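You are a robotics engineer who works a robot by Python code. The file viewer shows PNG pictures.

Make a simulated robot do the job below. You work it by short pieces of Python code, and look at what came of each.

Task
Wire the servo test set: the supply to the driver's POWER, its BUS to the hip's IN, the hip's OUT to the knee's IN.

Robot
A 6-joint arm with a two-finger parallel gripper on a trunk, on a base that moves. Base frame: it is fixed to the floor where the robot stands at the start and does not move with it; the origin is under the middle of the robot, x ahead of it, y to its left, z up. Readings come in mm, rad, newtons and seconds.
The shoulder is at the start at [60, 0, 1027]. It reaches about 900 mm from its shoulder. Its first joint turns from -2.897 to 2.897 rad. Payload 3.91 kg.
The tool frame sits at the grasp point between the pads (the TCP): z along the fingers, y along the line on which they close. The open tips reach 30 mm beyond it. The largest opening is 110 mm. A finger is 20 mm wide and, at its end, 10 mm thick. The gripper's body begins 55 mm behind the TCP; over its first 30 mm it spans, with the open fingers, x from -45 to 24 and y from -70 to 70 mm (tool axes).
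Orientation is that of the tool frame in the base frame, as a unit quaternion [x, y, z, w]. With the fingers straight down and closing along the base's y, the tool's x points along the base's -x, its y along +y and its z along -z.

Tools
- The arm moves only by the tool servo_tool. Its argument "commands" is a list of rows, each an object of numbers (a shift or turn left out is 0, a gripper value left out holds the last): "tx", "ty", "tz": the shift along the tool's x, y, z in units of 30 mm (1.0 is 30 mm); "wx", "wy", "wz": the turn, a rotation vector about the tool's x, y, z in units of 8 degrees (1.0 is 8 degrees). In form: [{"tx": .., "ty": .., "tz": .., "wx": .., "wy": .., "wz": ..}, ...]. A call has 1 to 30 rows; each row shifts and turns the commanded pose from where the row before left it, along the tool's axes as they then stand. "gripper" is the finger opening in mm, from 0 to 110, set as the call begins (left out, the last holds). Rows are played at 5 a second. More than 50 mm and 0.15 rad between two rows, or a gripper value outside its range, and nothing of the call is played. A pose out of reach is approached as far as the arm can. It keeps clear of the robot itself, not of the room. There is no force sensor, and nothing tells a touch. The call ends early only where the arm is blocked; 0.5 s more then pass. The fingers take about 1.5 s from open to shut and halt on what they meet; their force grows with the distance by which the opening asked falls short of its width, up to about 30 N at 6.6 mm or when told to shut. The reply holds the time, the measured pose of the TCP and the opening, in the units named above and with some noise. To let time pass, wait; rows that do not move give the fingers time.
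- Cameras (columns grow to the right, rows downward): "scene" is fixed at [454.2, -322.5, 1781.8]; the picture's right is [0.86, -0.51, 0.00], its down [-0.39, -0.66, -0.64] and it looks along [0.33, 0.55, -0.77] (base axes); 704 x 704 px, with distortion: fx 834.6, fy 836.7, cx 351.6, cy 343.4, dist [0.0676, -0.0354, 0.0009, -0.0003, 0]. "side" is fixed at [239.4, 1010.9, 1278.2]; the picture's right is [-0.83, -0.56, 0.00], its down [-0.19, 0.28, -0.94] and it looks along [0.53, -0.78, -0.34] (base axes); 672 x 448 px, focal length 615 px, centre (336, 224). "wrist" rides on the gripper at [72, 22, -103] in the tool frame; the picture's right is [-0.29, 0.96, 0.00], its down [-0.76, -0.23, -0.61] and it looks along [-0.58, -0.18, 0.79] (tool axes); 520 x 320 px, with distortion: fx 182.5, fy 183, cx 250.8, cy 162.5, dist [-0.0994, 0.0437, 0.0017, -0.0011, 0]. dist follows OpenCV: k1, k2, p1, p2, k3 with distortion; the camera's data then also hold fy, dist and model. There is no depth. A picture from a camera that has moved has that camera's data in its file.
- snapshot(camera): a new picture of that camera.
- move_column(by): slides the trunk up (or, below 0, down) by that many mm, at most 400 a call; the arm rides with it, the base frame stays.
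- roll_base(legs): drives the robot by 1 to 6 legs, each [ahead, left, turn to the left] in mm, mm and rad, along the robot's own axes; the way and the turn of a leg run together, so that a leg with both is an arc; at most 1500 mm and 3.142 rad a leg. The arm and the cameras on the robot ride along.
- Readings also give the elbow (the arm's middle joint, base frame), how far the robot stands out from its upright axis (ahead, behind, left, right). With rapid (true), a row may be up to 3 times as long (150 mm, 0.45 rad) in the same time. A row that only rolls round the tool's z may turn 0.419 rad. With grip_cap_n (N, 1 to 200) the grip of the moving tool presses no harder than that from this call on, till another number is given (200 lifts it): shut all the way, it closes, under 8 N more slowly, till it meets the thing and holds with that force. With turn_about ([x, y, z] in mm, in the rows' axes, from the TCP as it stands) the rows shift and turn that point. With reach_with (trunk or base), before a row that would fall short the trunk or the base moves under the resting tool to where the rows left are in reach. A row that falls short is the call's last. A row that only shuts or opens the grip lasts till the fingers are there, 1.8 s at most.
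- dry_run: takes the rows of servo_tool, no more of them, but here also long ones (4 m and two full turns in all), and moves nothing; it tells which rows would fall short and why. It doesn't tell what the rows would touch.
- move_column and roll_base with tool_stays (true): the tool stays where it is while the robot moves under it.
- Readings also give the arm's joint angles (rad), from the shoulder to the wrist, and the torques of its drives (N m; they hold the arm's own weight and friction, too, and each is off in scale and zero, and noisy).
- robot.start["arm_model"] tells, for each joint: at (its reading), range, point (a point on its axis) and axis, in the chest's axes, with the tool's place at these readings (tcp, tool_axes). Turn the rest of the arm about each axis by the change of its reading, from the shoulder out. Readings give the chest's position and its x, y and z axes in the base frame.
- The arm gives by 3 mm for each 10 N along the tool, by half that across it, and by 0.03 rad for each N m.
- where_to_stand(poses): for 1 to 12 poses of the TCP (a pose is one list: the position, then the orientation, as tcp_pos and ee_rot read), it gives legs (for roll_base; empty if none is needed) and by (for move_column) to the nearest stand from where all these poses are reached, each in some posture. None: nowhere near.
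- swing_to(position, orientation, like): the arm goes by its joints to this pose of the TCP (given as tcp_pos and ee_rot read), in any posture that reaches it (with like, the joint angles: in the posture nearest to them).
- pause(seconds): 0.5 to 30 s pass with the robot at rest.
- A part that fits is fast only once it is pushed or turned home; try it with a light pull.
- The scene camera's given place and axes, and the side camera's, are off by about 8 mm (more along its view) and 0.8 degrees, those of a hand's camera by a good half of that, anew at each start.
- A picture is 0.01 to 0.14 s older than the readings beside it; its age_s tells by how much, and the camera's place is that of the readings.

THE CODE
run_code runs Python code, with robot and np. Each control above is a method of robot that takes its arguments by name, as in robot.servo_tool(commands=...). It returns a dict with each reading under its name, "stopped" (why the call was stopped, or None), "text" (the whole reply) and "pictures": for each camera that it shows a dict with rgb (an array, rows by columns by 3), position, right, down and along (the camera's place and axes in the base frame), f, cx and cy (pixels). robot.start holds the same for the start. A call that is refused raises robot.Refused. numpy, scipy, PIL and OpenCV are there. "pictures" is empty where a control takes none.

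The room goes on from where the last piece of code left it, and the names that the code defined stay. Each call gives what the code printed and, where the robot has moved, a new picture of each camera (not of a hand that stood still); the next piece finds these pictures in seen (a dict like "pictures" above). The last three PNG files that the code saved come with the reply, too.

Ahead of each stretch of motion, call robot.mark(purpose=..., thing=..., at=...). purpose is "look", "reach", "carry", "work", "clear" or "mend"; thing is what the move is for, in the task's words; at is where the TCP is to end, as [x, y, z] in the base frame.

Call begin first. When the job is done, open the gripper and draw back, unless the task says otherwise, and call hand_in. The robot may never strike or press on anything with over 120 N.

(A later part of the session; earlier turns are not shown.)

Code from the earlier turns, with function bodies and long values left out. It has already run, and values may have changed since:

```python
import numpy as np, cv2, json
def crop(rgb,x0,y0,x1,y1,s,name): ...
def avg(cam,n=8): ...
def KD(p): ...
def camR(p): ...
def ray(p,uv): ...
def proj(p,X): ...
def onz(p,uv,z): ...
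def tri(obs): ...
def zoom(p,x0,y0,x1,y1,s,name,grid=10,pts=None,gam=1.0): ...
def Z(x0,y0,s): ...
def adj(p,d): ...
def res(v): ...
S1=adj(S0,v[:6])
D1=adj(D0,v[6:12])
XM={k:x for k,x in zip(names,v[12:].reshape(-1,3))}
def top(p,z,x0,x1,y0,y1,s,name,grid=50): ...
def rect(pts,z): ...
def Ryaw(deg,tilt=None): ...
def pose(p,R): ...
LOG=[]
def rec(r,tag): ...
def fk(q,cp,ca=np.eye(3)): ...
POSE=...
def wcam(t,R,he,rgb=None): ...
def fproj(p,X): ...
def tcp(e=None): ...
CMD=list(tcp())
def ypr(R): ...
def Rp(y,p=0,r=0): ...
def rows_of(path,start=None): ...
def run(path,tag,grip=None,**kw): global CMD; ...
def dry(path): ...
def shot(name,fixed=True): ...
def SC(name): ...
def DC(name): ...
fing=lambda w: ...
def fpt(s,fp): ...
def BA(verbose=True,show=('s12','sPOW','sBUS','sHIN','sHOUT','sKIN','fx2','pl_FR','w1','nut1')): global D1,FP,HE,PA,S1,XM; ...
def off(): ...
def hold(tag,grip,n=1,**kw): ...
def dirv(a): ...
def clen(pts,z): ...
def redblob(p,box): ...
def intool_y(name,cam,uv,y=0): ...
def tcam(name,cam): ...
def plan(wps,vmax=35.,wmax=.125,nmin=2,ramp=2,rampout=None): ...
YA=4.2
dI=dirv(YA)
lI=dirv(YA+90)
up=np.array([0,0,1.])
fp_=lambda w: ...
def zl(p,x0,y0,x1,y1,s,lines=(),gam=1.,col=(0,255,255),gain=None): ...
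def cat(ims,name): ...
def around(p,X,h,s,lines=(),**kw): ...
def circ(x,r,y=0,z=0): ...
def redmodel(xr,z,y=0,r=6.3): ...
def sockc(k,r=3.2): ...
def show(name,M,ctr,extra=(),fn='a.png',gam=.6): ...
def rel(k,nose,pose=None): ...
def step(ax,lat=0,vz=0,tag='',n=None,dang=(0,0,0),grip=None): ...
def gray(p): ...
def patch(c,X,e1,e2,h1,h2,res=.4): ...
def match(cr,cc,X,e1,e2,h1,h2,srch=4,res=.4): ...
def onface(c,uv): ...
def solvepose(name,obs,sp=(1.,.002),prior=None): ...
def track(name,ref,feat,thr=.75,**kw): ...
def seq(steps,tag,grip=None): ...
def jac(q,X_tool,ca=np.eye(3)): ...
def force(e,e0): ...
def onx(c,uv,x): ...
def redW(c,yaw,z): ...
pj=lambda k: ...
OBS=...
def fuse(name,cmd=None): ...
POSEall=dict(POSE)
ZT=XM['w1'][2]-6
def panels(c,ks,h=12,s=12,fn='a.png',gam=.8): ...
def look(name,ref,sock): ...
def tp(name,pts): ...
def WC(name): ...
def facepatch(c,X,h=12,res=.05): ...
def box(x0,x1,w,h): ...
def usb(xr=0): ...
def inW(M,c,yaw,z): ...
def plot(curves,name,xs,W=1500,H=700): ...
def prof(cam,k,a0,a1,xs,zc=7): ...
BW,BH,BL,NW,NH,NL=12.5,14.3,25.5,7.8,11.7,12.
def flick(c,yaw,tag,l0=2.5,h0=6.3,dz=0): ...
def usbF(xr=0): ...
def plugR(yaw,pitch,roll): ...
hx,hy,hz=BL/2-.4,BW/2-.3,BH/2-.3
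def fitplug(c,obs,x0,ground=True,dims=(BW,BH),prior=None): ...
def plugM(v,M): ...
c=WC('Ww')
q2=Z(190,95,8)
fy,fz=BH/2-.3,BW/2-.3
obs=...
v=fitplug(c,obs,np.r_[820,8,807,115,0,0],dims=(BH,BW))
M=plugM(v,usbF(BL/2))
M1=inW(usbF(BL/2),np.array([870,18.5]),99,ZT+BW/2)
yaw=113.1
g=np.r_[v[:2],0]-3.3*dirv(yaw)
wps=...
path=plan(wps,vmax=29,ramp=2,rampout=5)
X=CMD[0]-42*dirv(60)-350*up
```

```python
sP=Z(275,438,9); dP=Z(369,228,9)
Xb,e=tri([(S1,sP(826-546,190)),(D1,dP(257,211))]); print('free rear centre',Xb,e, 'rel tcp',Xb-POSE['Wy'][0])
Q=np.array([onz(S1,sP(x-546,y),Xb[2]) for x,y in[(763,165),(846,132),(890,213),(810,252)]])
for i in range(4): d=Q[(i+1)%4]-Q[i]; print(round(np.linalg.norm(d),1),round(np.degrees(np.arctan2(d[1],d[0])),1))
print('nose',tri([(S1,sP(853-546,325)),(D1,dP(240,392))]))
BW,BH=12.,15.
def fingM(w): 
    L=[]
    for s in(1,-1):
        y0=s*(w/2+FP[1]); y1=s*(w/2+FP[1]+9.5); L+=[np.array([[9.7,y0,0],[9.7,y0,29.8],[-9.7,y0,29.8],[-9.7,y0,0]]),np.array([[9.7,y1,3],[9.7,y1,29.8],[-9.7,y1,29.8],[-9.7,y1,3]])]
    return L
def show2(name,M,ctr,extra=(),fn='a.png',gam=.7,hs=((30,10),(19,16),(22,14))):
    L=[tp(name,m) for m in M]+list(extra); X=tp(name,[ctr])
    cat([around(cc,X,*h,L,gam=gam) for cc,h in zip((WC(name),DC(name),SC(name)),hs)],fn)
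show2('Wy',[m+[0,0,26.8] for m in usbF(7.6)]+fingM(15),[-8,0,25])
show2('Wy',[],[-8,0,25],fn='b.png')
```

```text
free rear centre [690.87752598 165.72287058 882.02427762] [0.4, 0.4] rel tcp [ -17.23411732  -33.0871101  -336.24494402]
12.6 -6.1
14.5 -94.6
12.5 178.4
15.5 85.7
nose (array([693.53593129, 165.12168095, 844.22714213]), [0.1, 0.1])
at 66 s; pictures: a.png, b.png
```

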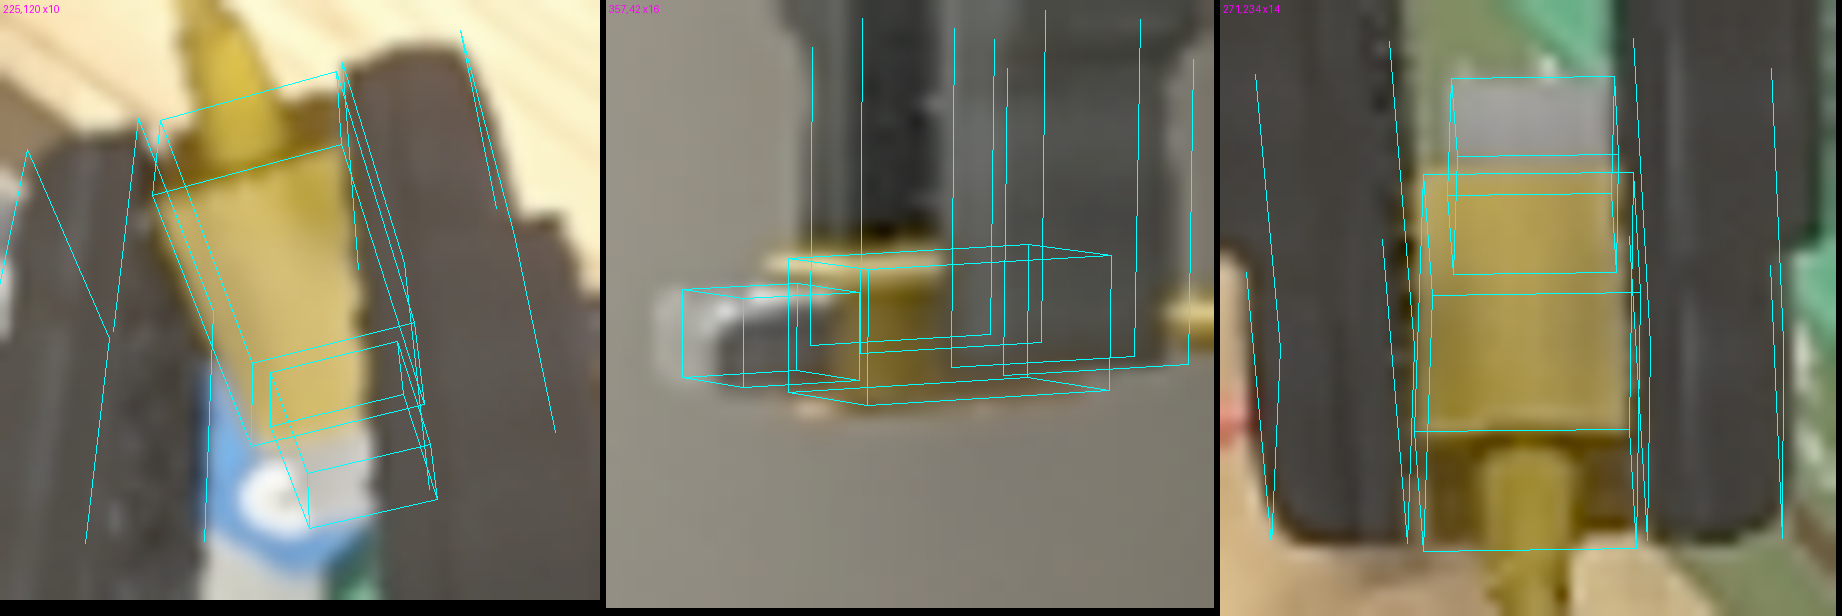

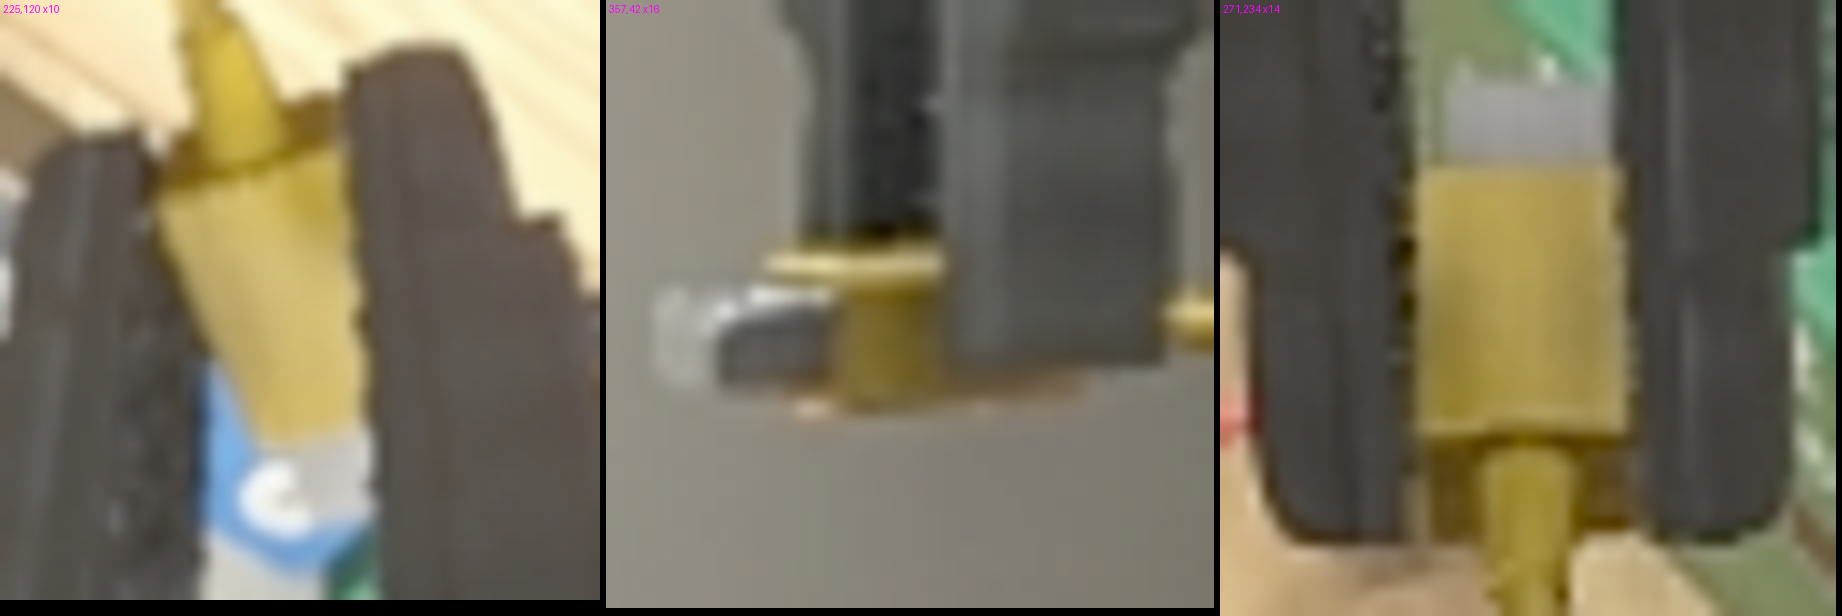

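```python
BL=26.; NOSE=np.array([-30.2,0,26.8])
pre=XM['sBUS']+(NOSE[0]-8)*dI+(NOSE[2]+.3)*up; print(pre)
wps=[([686,203,1186],98),([716,243,1133],98),([772,305,1062],76),([811,384,977],40),([822,447,905],12),(pre-10*dI+5*up-2*lI,YA),(pre,YA)]
path=plan(wps,vmax=26,ramp=3,rampout=3); dry(path)
robot.mark(purpose='carry',thing="yellow bus lead, first plug to the driver's BUS",at=[float(x) for x in pre])
run(path,'carryY1')
shot('Xa'); fuse('Xa',CMD)
c=WC('Xa'); ks=['pl_FL','sup_FL','sup_FR','blk1','blk2','sHIN','sHOUT','kne_hub','sKOUT','sKIN','drv_FL','hip_FR','kne_FL','pl_FR','hip_hub']
cv=panels(c,ks)
```

```text
[839.24390241 472.90699313 866.37145024]
27 every row is in reach
carryY1 {'stopped': None, 'time_s': 71.3, 'tcp_pos': [839.2, 473.9, 866.2], 'ee_rot': [-0.038, 0.999, 0.001, -0.001], 'gripper_width': 15.0, 'joint angles': [-0.391, 0.942, 0.0, 1.147, 0.002, 1.052, 0.316], 'joint torques': [1.11, -18.97, 0.11, -7.6, -0.06, 0.04, 0.11], 'chest position': [269.0, 260.0, 1025.4]}
   meas-cmd [-0.04  0.99 -0.17] rot [0.0019 0.0021 0.0027] ypr [4.36 0.11 0.12]
cam in tool [  73.47   20.44 -103.62] [ 0.0007 -0.0022  0.0005]
at 72 s; pictures: scene, wrist, side, a.png
```

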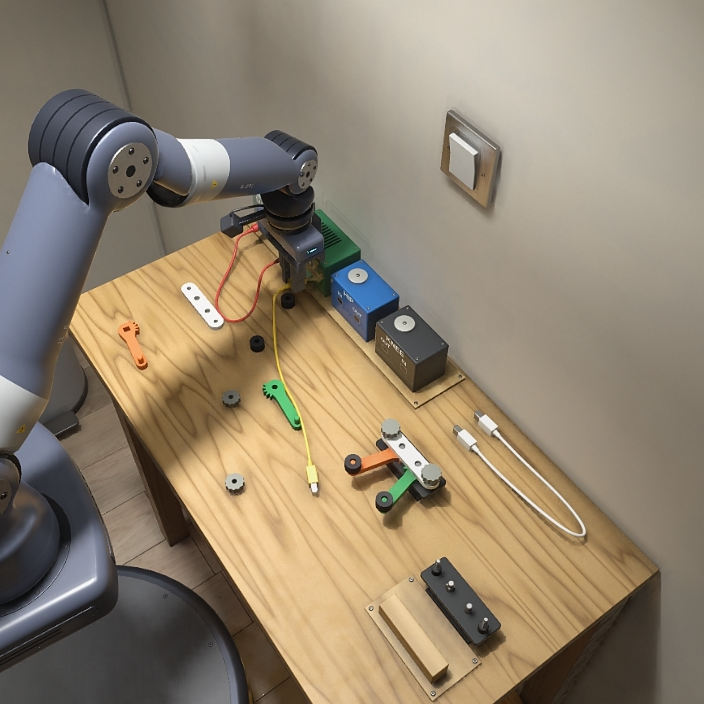

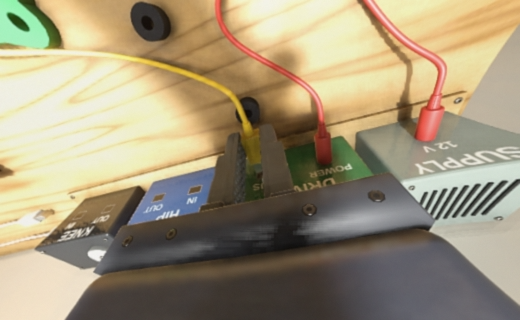

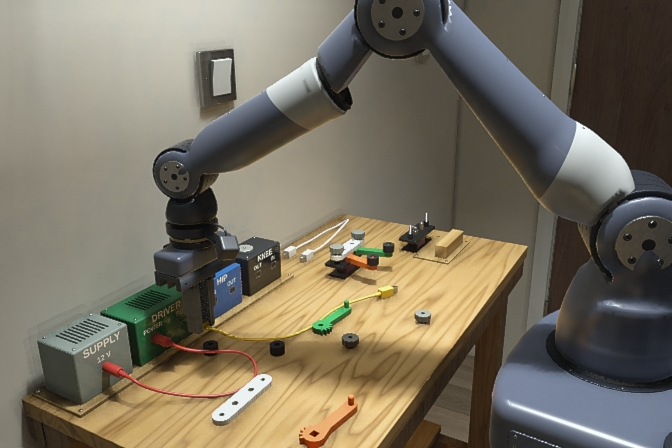

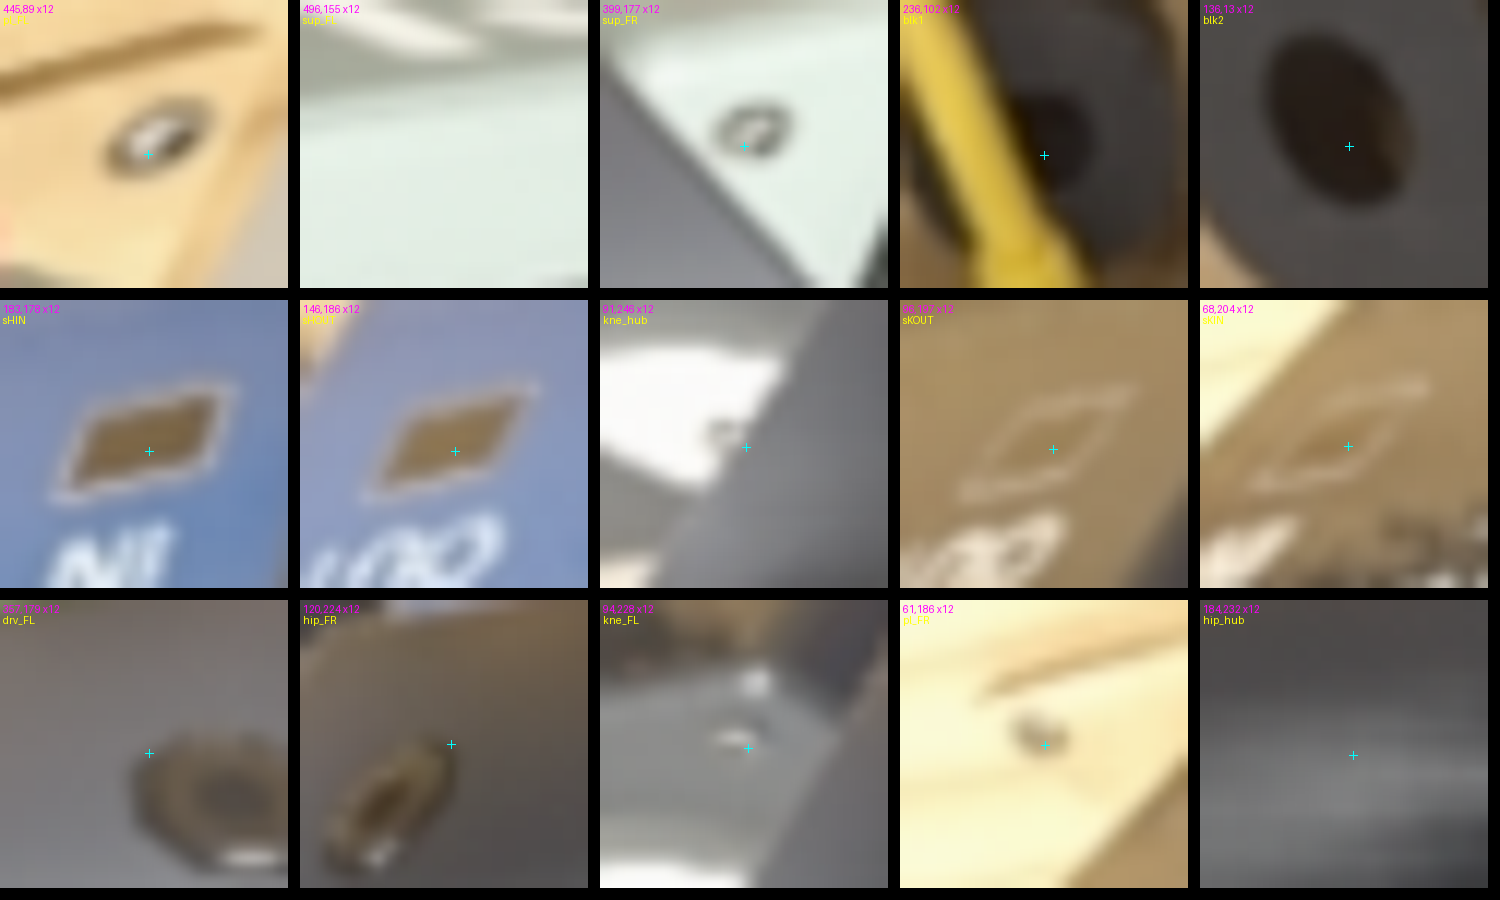

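```python
for k,xy,sg in [('pl_FL',(160,137),.3),('sup_FR',(754,131),.35),('blk2',(1339,122),.3),('sHIN',(144,442),.2),('sHOUT',(451,442),.25),('sKOUT',(1049,443),.3),('sKIN',(1340,437),.35),('pl_FR',(1040,735),.4)]: OBS.append(('Xa',k,cv(k,*xy),sg))
for n in ['Wn','Wu','Wv','Ww','Wx','Wy']: POSEall[n]=POSE.pop(n)
BA(False); r_=rel('sBUS',NOSE,PA['Xa']); print('rel',r_,'true-cmd',PA['Xa'][0]-CMD[0],ypr(PA['Xa'][1]))
def sockr(k,w=12.8,h=8.7): return np.array([XM[k]+a*w/2*lI+b*h/2*up for a,b in[(1,1),(-1,1),(-1,-1),(1,-1),(1,1)]])
HM=[m+[0,0,26.8] for m in usbF(7.8)]
show2('Xa',HM,[-16,0,25],[sockr('sBUS')],hs=((30,10),(19,16),(19,16))); show2('Xa',[],[-16,0,25],fn='b.png',hs=((30,10),(19,16),(19,16)))
Xf=onz(S1,(312,477),807); print(Xf)
cat([around(SC('Xa'),Xf,22,14),around(DC('Xa'),Xf,16,19)],'c.png')
```

```text
rel [-7.2248856   0.47146221  0.39006972] true-cmd [0.51732302 0.43333153 0.14385027] [4.33934433 0.09333429 0.09883376]
[704.3428871  177.85199219 807.        ]
at 72 s; pictures: a.png, b.png, c.png
```

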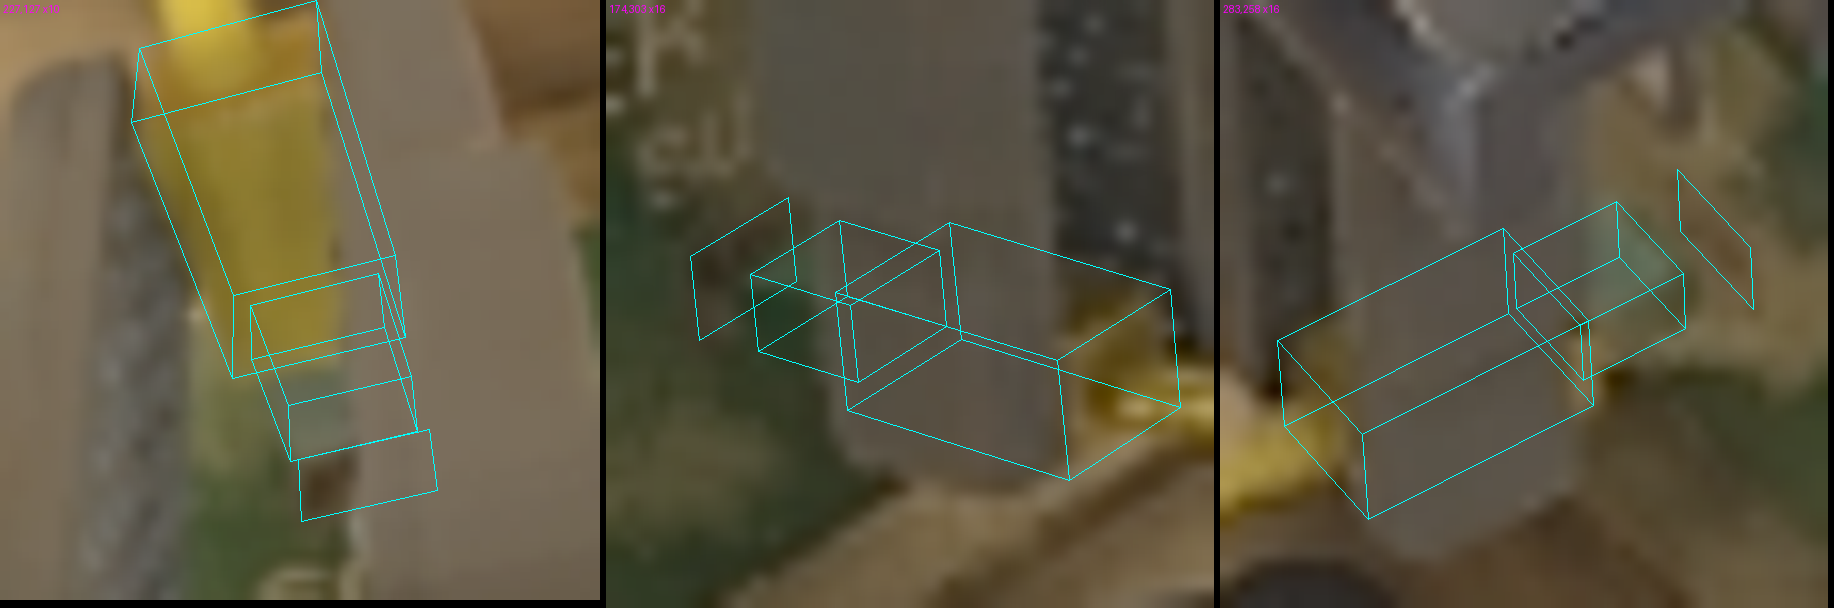

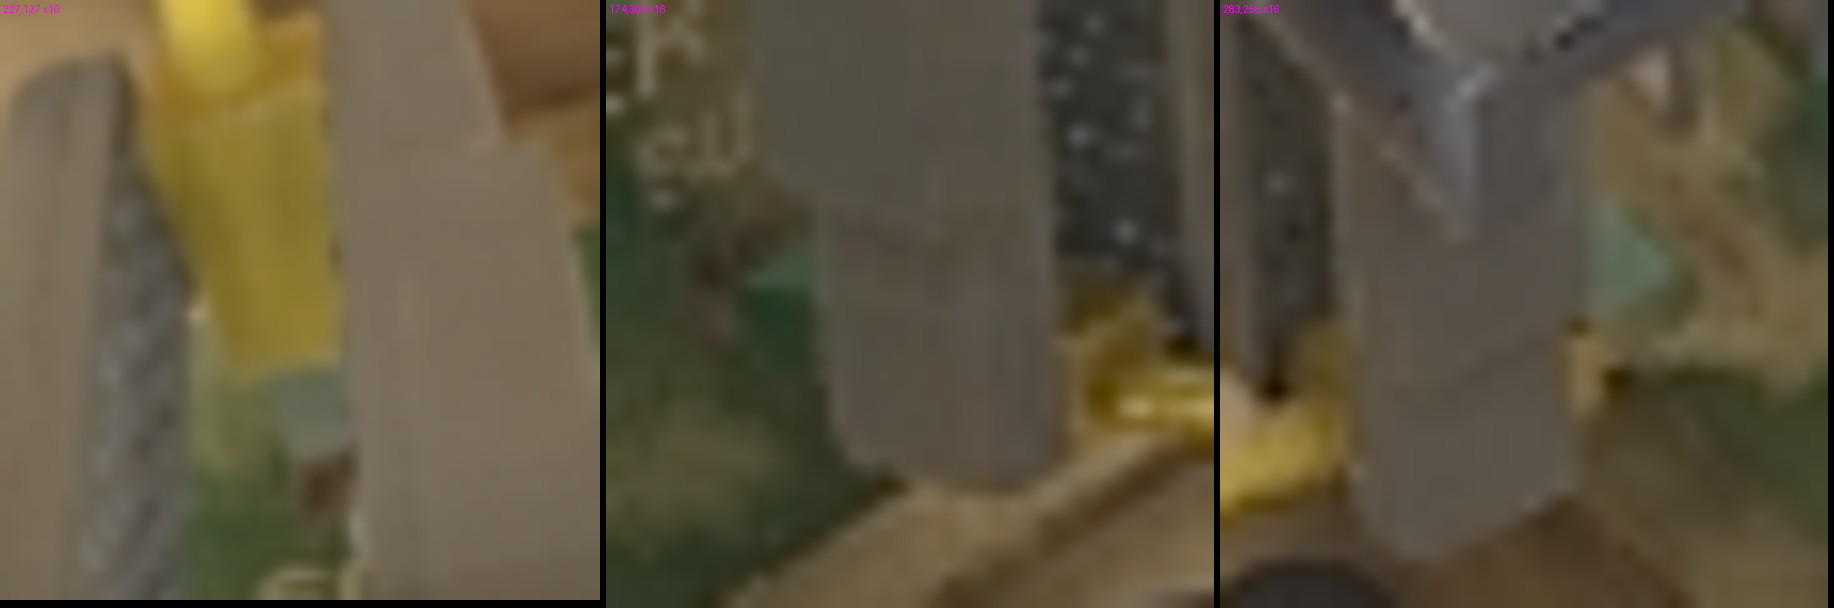

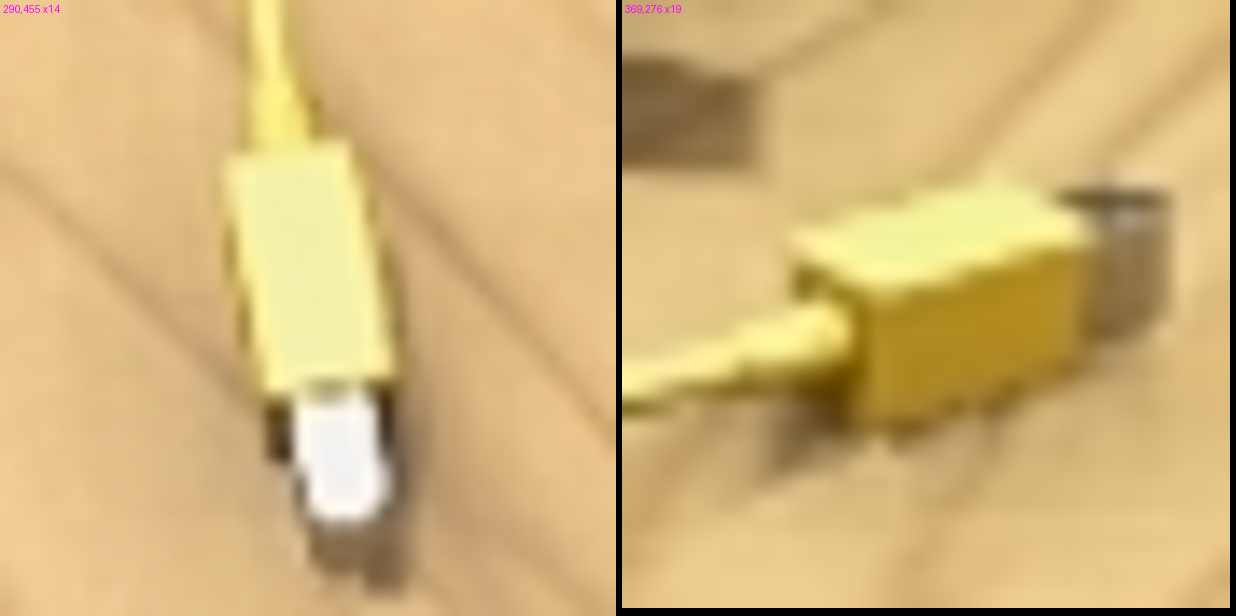

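```python
co=WC('Xa')
FEAT=[(XM['sHIN'],lI,up,8,6),(XM['sHOUT'],lI,up,8,6),(onface(co,(193,201)),lI,up,7,5),(onface(co,(154,208)),lI,up,11,5),(onface(co,(102,218)),lI,up,11,5),(onface(co,(325,174)),lI,up,14,4),(onface(co,(429,152)),lI,up,10,5),(onface(co,(470,160)),lI,up,14,5),
(XM['blk2'],dI,lI,4,4),(XM['pl_FL'],dI,lI,5,5),(XM['sup_FR'],dI,lI,3,3),(XM['pl_FR'],dI,lI,6,6)]
robot.mark(purpose='work',thing="yellow plug into the driver's BUS socket",at=[float(x) for x in XM['sBUS']-18.2*dI+26.8*up])
seq([(2.5,-.5,.2),(5.2,-.55,.2)],'mouthY1'); E0=LOG[-1]
r_=look('Xb','Xa','sBUS')
show2('Xb',HM,[-20,0,25],[sockr('sBUS')],hs=((25,12),(15,20),(15,20))); show2('Xb',[],[-20,0,25],fn='b.png',hs=((25,12),(15,20),(15,20)))
```

```text
mouthY1 {'stopped': None, 'time_s': 72.3, 'tcp_pos': [842.9, 473.3, 867.9], 'ee_rot': [-0.039, 0.999, 0.001, -0.001], 'gripper_width': 15.0, 'joint angles': [-0.387, 0.948, 0.0, 1.129, 0.002, 1.063, 0.314], 'joint torques': [1.35, -18.64, 0.25, -7.93, -0.16, 0.13, 0.14], 'chest position': [269.0, 260.0, 1025.4]}
   meas-cmd [-1.57  0.56  1.33] rot [0.0019 0.0021 0.0047] ypr [4.47 0.11 0.12]
cam in tool [  72.22   20.69 -103.22] [ 0.0001 -0.0007  0.0019]
scores [0.95, 0.96, 0.97, 0.94, 0.93, 0.95, 0.98, 0, 0, 0.96, 0.77, 0.98]
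Xb vis-read [ 0.8352  0.1174 -0.1112 -0.0003 -0.0011 -0.002 ] res px [[-0.01, 0.05], [-0.07, 0.09], [0.02, -0.15], [-0.01, 0.02], [0.0, -0.05], [-0.02, 0.06], [-0.13, 0.08], [-0.01, 0.06], [0.33, -0.16], [0.02, -0.02]]
REL [-3.24  0.26  1.69] true-cmd [-0.68  0.73  1.22] ypr [4.36 0.05 0.1 ]
at 72 s; pictures: scene, wrist, side, a.png, b.png
```

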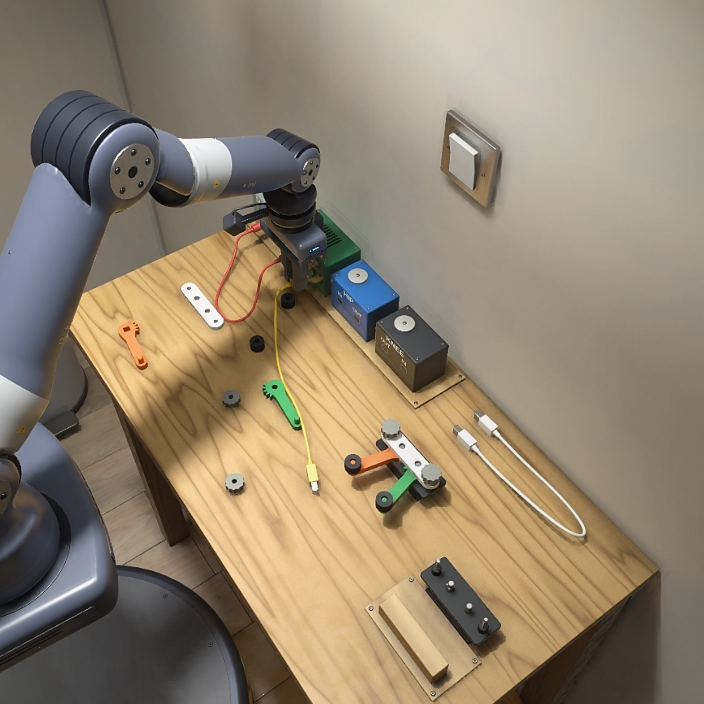

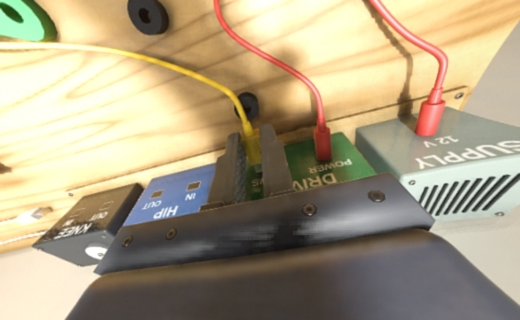

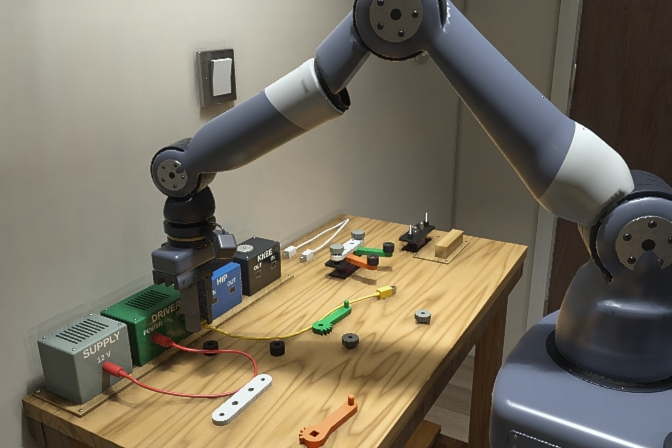

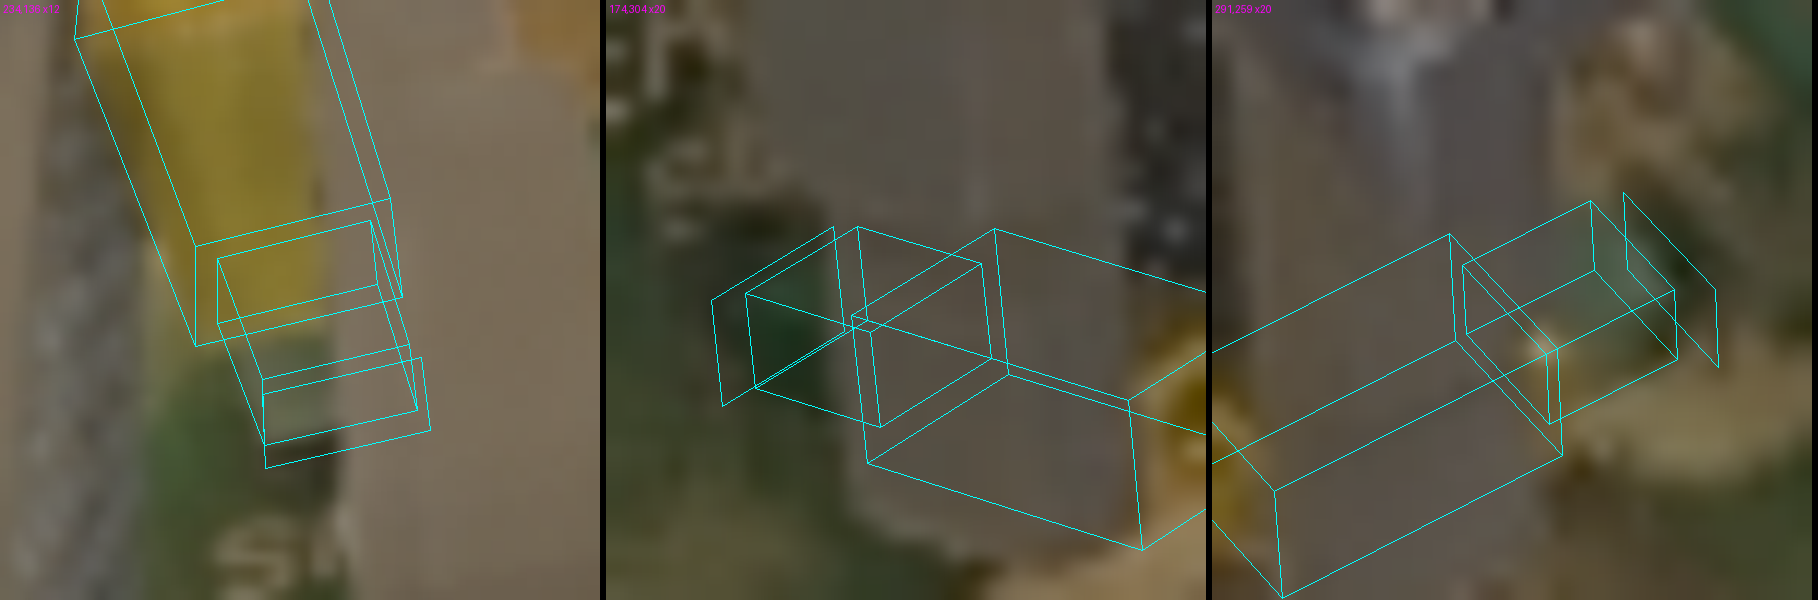

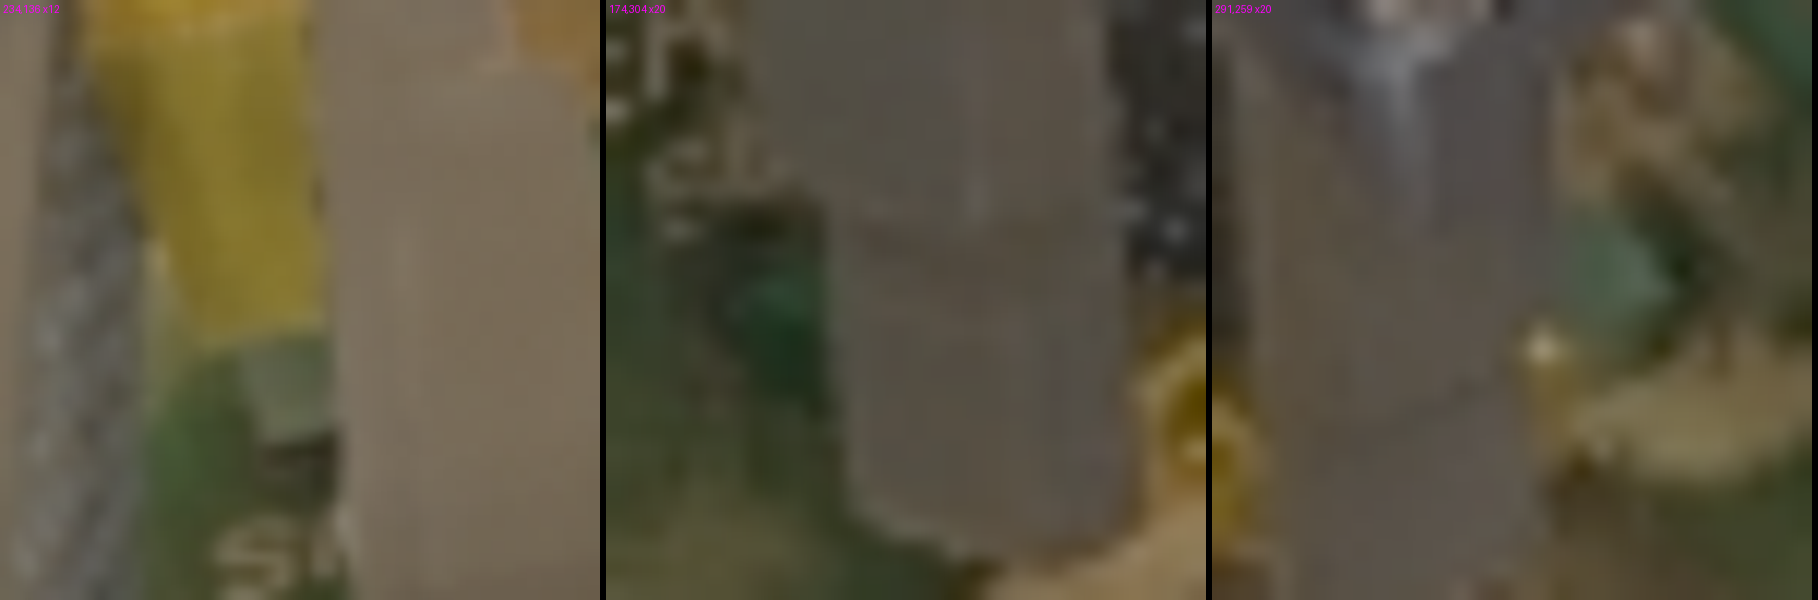

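```python
seq([(1,-.3,-1.3),(2.6,-.3,-1.4)],'mouth2Y1'); print('force',force(LOG[-1],E0))
r_=look('Xc','Xa','sBUS')
```

```text
mouth2Y1 {'stopped': None, 'time_s': 73.3, 'tcp_pos': [846.9, 474.8, 865.5], 'ee_rot': [-0.039, 0.999, 0.001, -0.002], 'gripper_width': 15.0, 'joint angles': [-0.387, 0.956, 0.0, 1.121, 0.002, 1.063, 0.312], 'joint torques': [1.31, -18.41, 0.56, -8.62, -0.09, 0.25, 0.11], 'chest position': [268.9, 260.0, 1025.4]}
   meas-cmd [-0.19  2.17  0.33] rot [0.0019 0.0041 0.0047] ypr [4.47 0.22 0.12]
force [-0.4  0.1  0.4]
cam in tool [  75.25   19.22 -103.16] [ 0.0018 -0.0018  0.002 ]
scores [0.96, 0.95, 0.95, 0.91, 0, 0.96, 0.97, 0, 0, 0.95, 0.79, 0.97]
Xc vis-read [-1.0973 -1.0633  0.1139 -0.0005 -0.0016 -0.0021] res px [[-0.07, 0.11], [0.07, 0.03], [-0.09, -0.07], [-0.04, -0.01], [-0.01, 0.08], [-0.07, -0.01], [-0.04, 0.1], [0.37, -0.14], [0.03, -0.09]]
REL [-1.19  0.42 -0.53] true-cmd [-1.2   1.2   0.44] ypr [4.35 0.14 0.09]
at 73 s; pictures: scene, wrist, side
```

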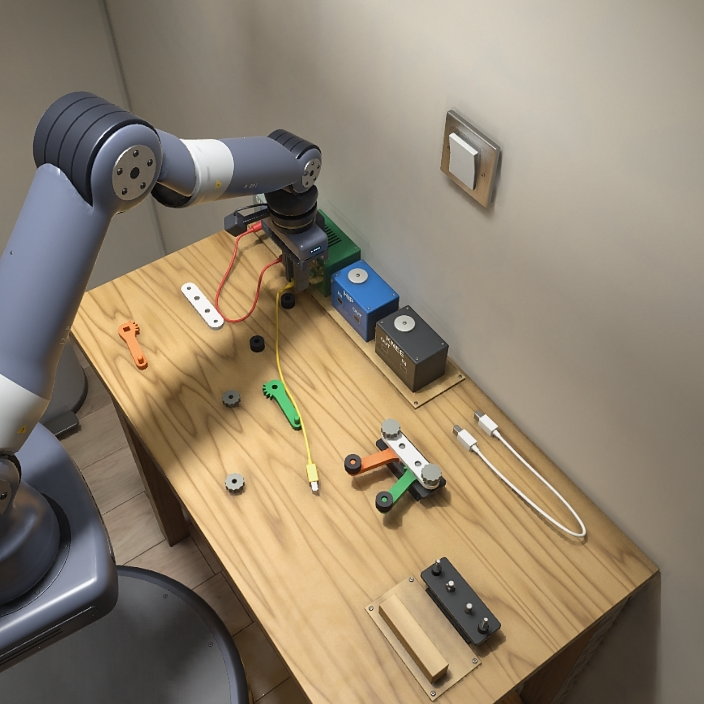

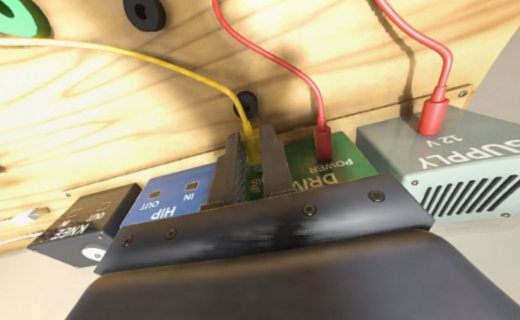

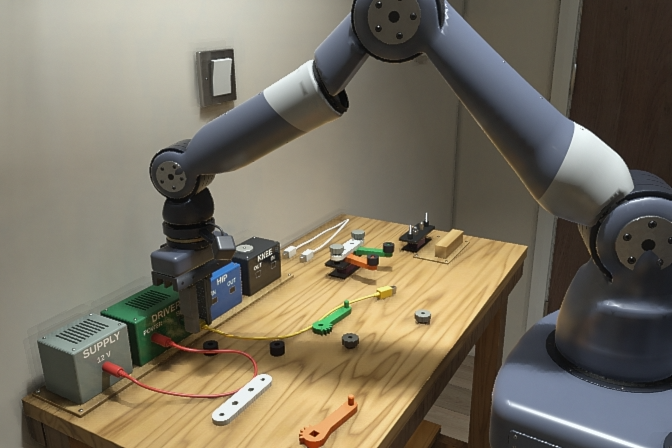

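```python
seq([(1.5,-.35,.3),(3.2,-.35,.3),(5.5,-.35,.3)],'in1Y1'); print('force',force(LOG[-1],E0))
r_=look('Xd','Xa','sBUS')
```

```text
in1Y1 {'stopped': None, 'time_s': 74.2, 'tcp_pos': [851.2, 472.7, 866.5], 'ee_rot': [-0.039, 0.999, 0.0, -0.002], 'gripper_width': 15.0, 'joint angles': [-0.382, 0.969, 0.0, 1.094, 0.002, 1.08, 0.309], 'joint torques': [1.66, -17.41, 0.14, -8.38, -0.2, -0.63, 0.03], 'chest position': [268.6, 259.9, 1025.5]}
   meas-cmd [-1.4   0.02  1.03] rot [-0.0001  0.004   0.0047] ypr [4.47 0.23 0.01]
force [ 3.6  0.7 -3.3]
cam in tool [  73.48   21.28 -103.3 ] [-0.0001 -0.0011 -0.0001]
scores [0.96, 0.96, 0.95, 0.92, 0.91, 0.96, 0.98, 0, 0, 0.97, 0.81, 0.92]
Xd vis-read [ 0.0278  0.9351 -0.3881  0.0011 -0.0017 -0.0023] res px [[-0.07, 0.06], [0.02, 0.09], [-0.01, -0.14], [-0.05, -0.01], [-0.01, -0.04], [-0.01, 0.04], [-0.1, 0.03], [-0.01, 0.11], [0.36, -0.12], [0.06, -0.04]]
REL [ 4.22 -0.09 -0.03] true-cmd [-1.29  1.05  0.64] ypr [4.34 0.13 0.06]
at 74 s; pictures: scene, wrist, side
```

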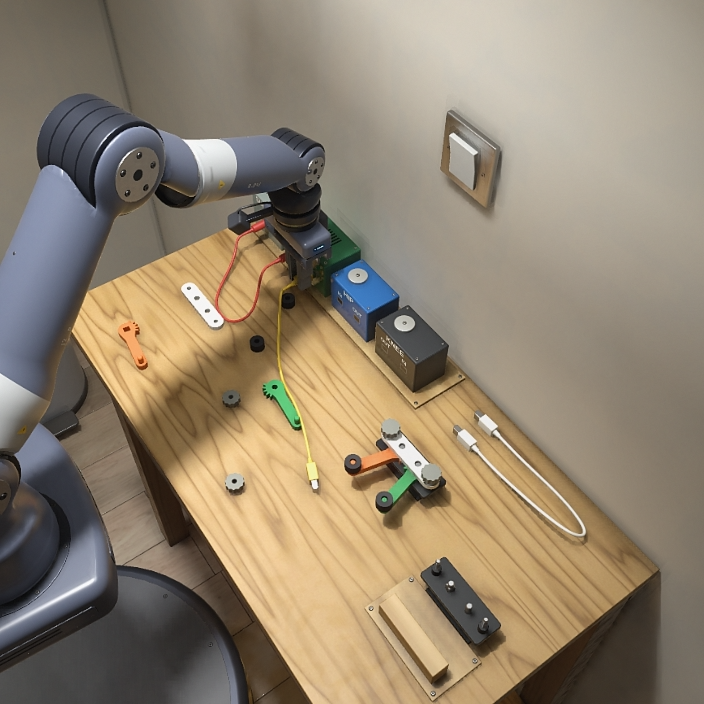

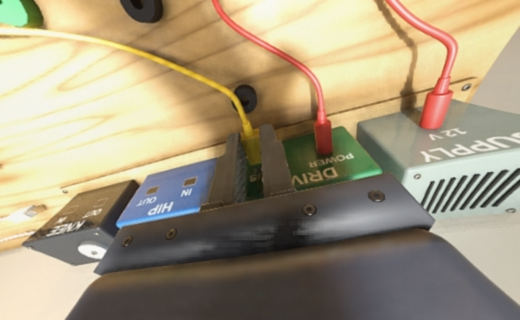

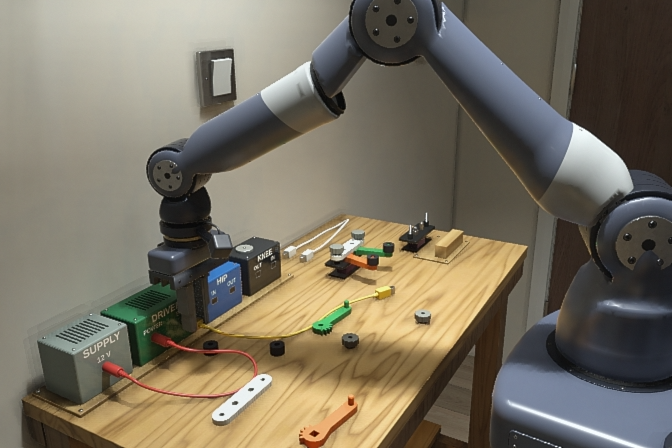

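```python
seq([(3,0,0),(6,0,0),(9,0,0),(12,0,-.1),(14.5,0,-.2)],'in2Y1'); print('force',force(LOG[-1],E0))
r_=look('Xe','Xa','sBUS')
show2('Xe',HM,[-12,0,25],[sockr('sBUS')],hs=((30,10),(19,16),(19,16)))
```

```text
in2Y1 {'stopped': None, 'time_s': 75.4, 'tcp_pos': [858.1, 473.3, 866.4], 'ee_rot': [-0.038, 0.999, -0.001, -0.011], 'gripper_width': 15.0, 'joint angles': [-0.377, 1.0, 0.0, 1.033, 0.007, 1.127, 0.302], 'joint torques': [4.71, -19.14, 0.15, -16.73, -0.88, -5.29, 0.04], 'chest position': [266.0, 260.3, 1026.5]}
   meas-cmd [-8.96 -0.45  1.13] rot [-0.0028  0.0219  0.0027] ypr [ 4.36  1.26 -0.07]
force [24.6  2.6 -6. ]
cam in tool [  72.18   21.35 -104.06] [-0.0003 -0.0014  0.0017]
scores [0.97, 0.97, 0.97, 0.92, 0.9, 0.92, 0.98, 0, 0, 0.96, 0.78, 0.96]
Xe vis-read [ 0.6236  1.072   0.2201  0.0007 -0.0018 -0.0012] res px [[0.03, 0.04], [0.08, 0.0], [-0.07, -0.03], [0.01, -0.1], [-0.05, -0.0], [-0.11, 0.01], [-0.14, -0.01], [0.04, 0.14], [0.41, -0.05], [0.02, 0.06]]
REL [11.26  0.02 -0.06] true-cmd [-8.27  1.23  1.35] ypr [ 4.29  1.16 -0.03]
at 75 s; pictures: scene, wrist, side, a.png
```

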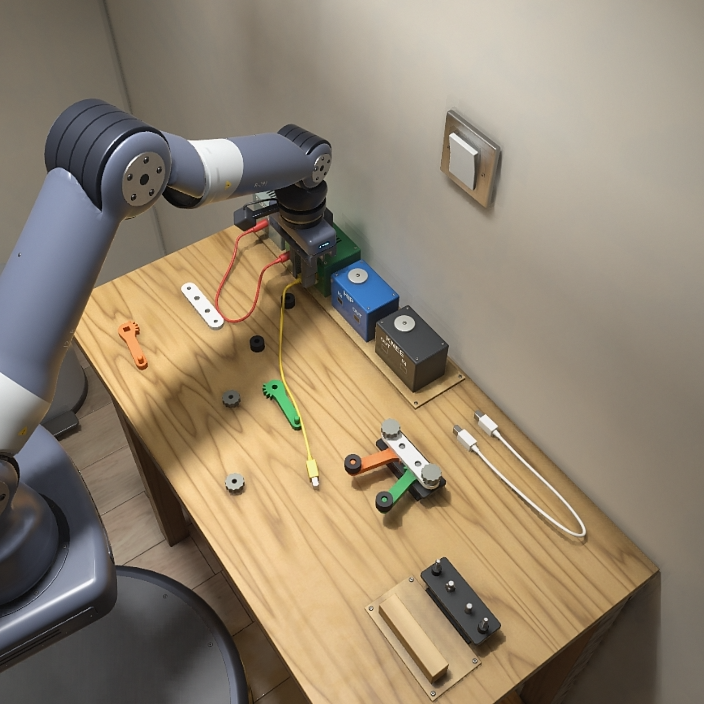

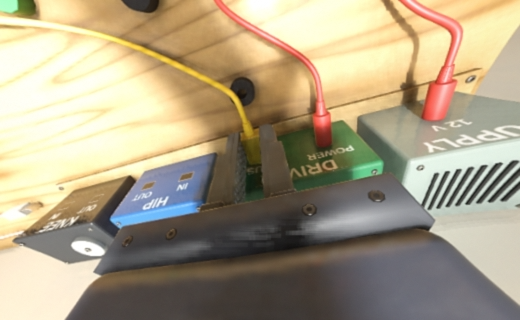

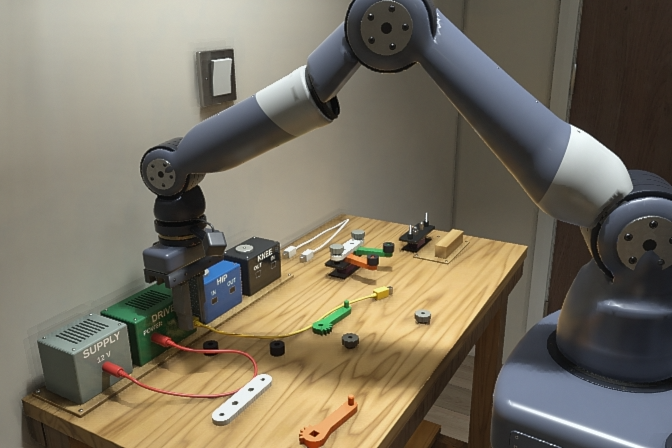

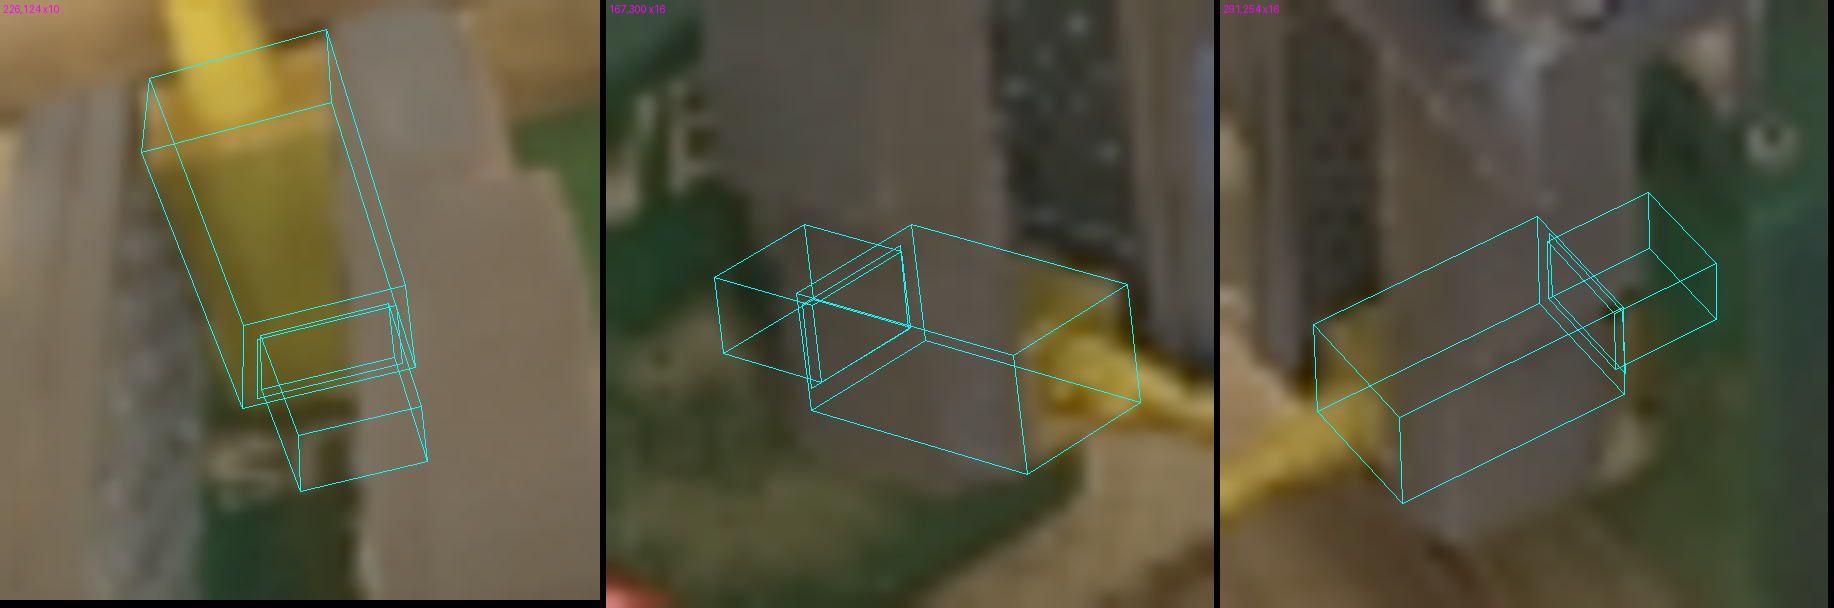

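```python
seq([(1.5,0,-.2),(3,0,-.4)],'in3Y1'); print('force',force(LOG[-1],E0))
r_=look('Xf','Xa','sBUS')
```

```text
in3Y1 {'stopped': None, 'time_s': 76.0, 'tcp_pos': [858.5, 473.5, 866.4], 'ee_rot': [-0.038, 0.999, -0.001, -0.014], 'gripper_width': 15.0, 'joint angles': [-0.375, 1.009, 0.0, 1.018, 0.009, 1.145, 0.298], 'joint torques': [6.67, -19.47, 0.46, -20.22, -1.22, -7.74, 0.08], 'chest position': [265.0, 259.9, 1026.2]}
   meas-cmd [-11.55  -0.47   1.53] rot [-0.003   0.0279  0.0027] ypr [ 4.36  1.61 -0.05]
force [35.5  3.3 -8.8]
cam in tool [  72.74   20.67 -102.92] [-0.0002  0.0014 -0.0017]
scores [0.96, 0.96, 0.98, 0.91, 0.91, 0.92, 0.98, 0, 0, 0.97, 0.78, 0.93]
Xf vis-read [ 0.5483  0.9633  0.2152 -0.0004 -0.0006 -0.0003] res px [[-0.08, 0.13], [0.04, 0.04], [0.02, -0.04], [-0.03, 0.02], [0.07, 0.03], [-0.04, -0.02], [-0.13, -0.01], [-0.02, 0.04], [0.44, -0.03], [-0.02, -0.18]]
REL [11.39  0.09 -0.28] true-cmd [-10.93   1.3    1.74] ypr [ 4.34  1.57 -0.08]
at 76 s; pictures: scene, wrist, side
```

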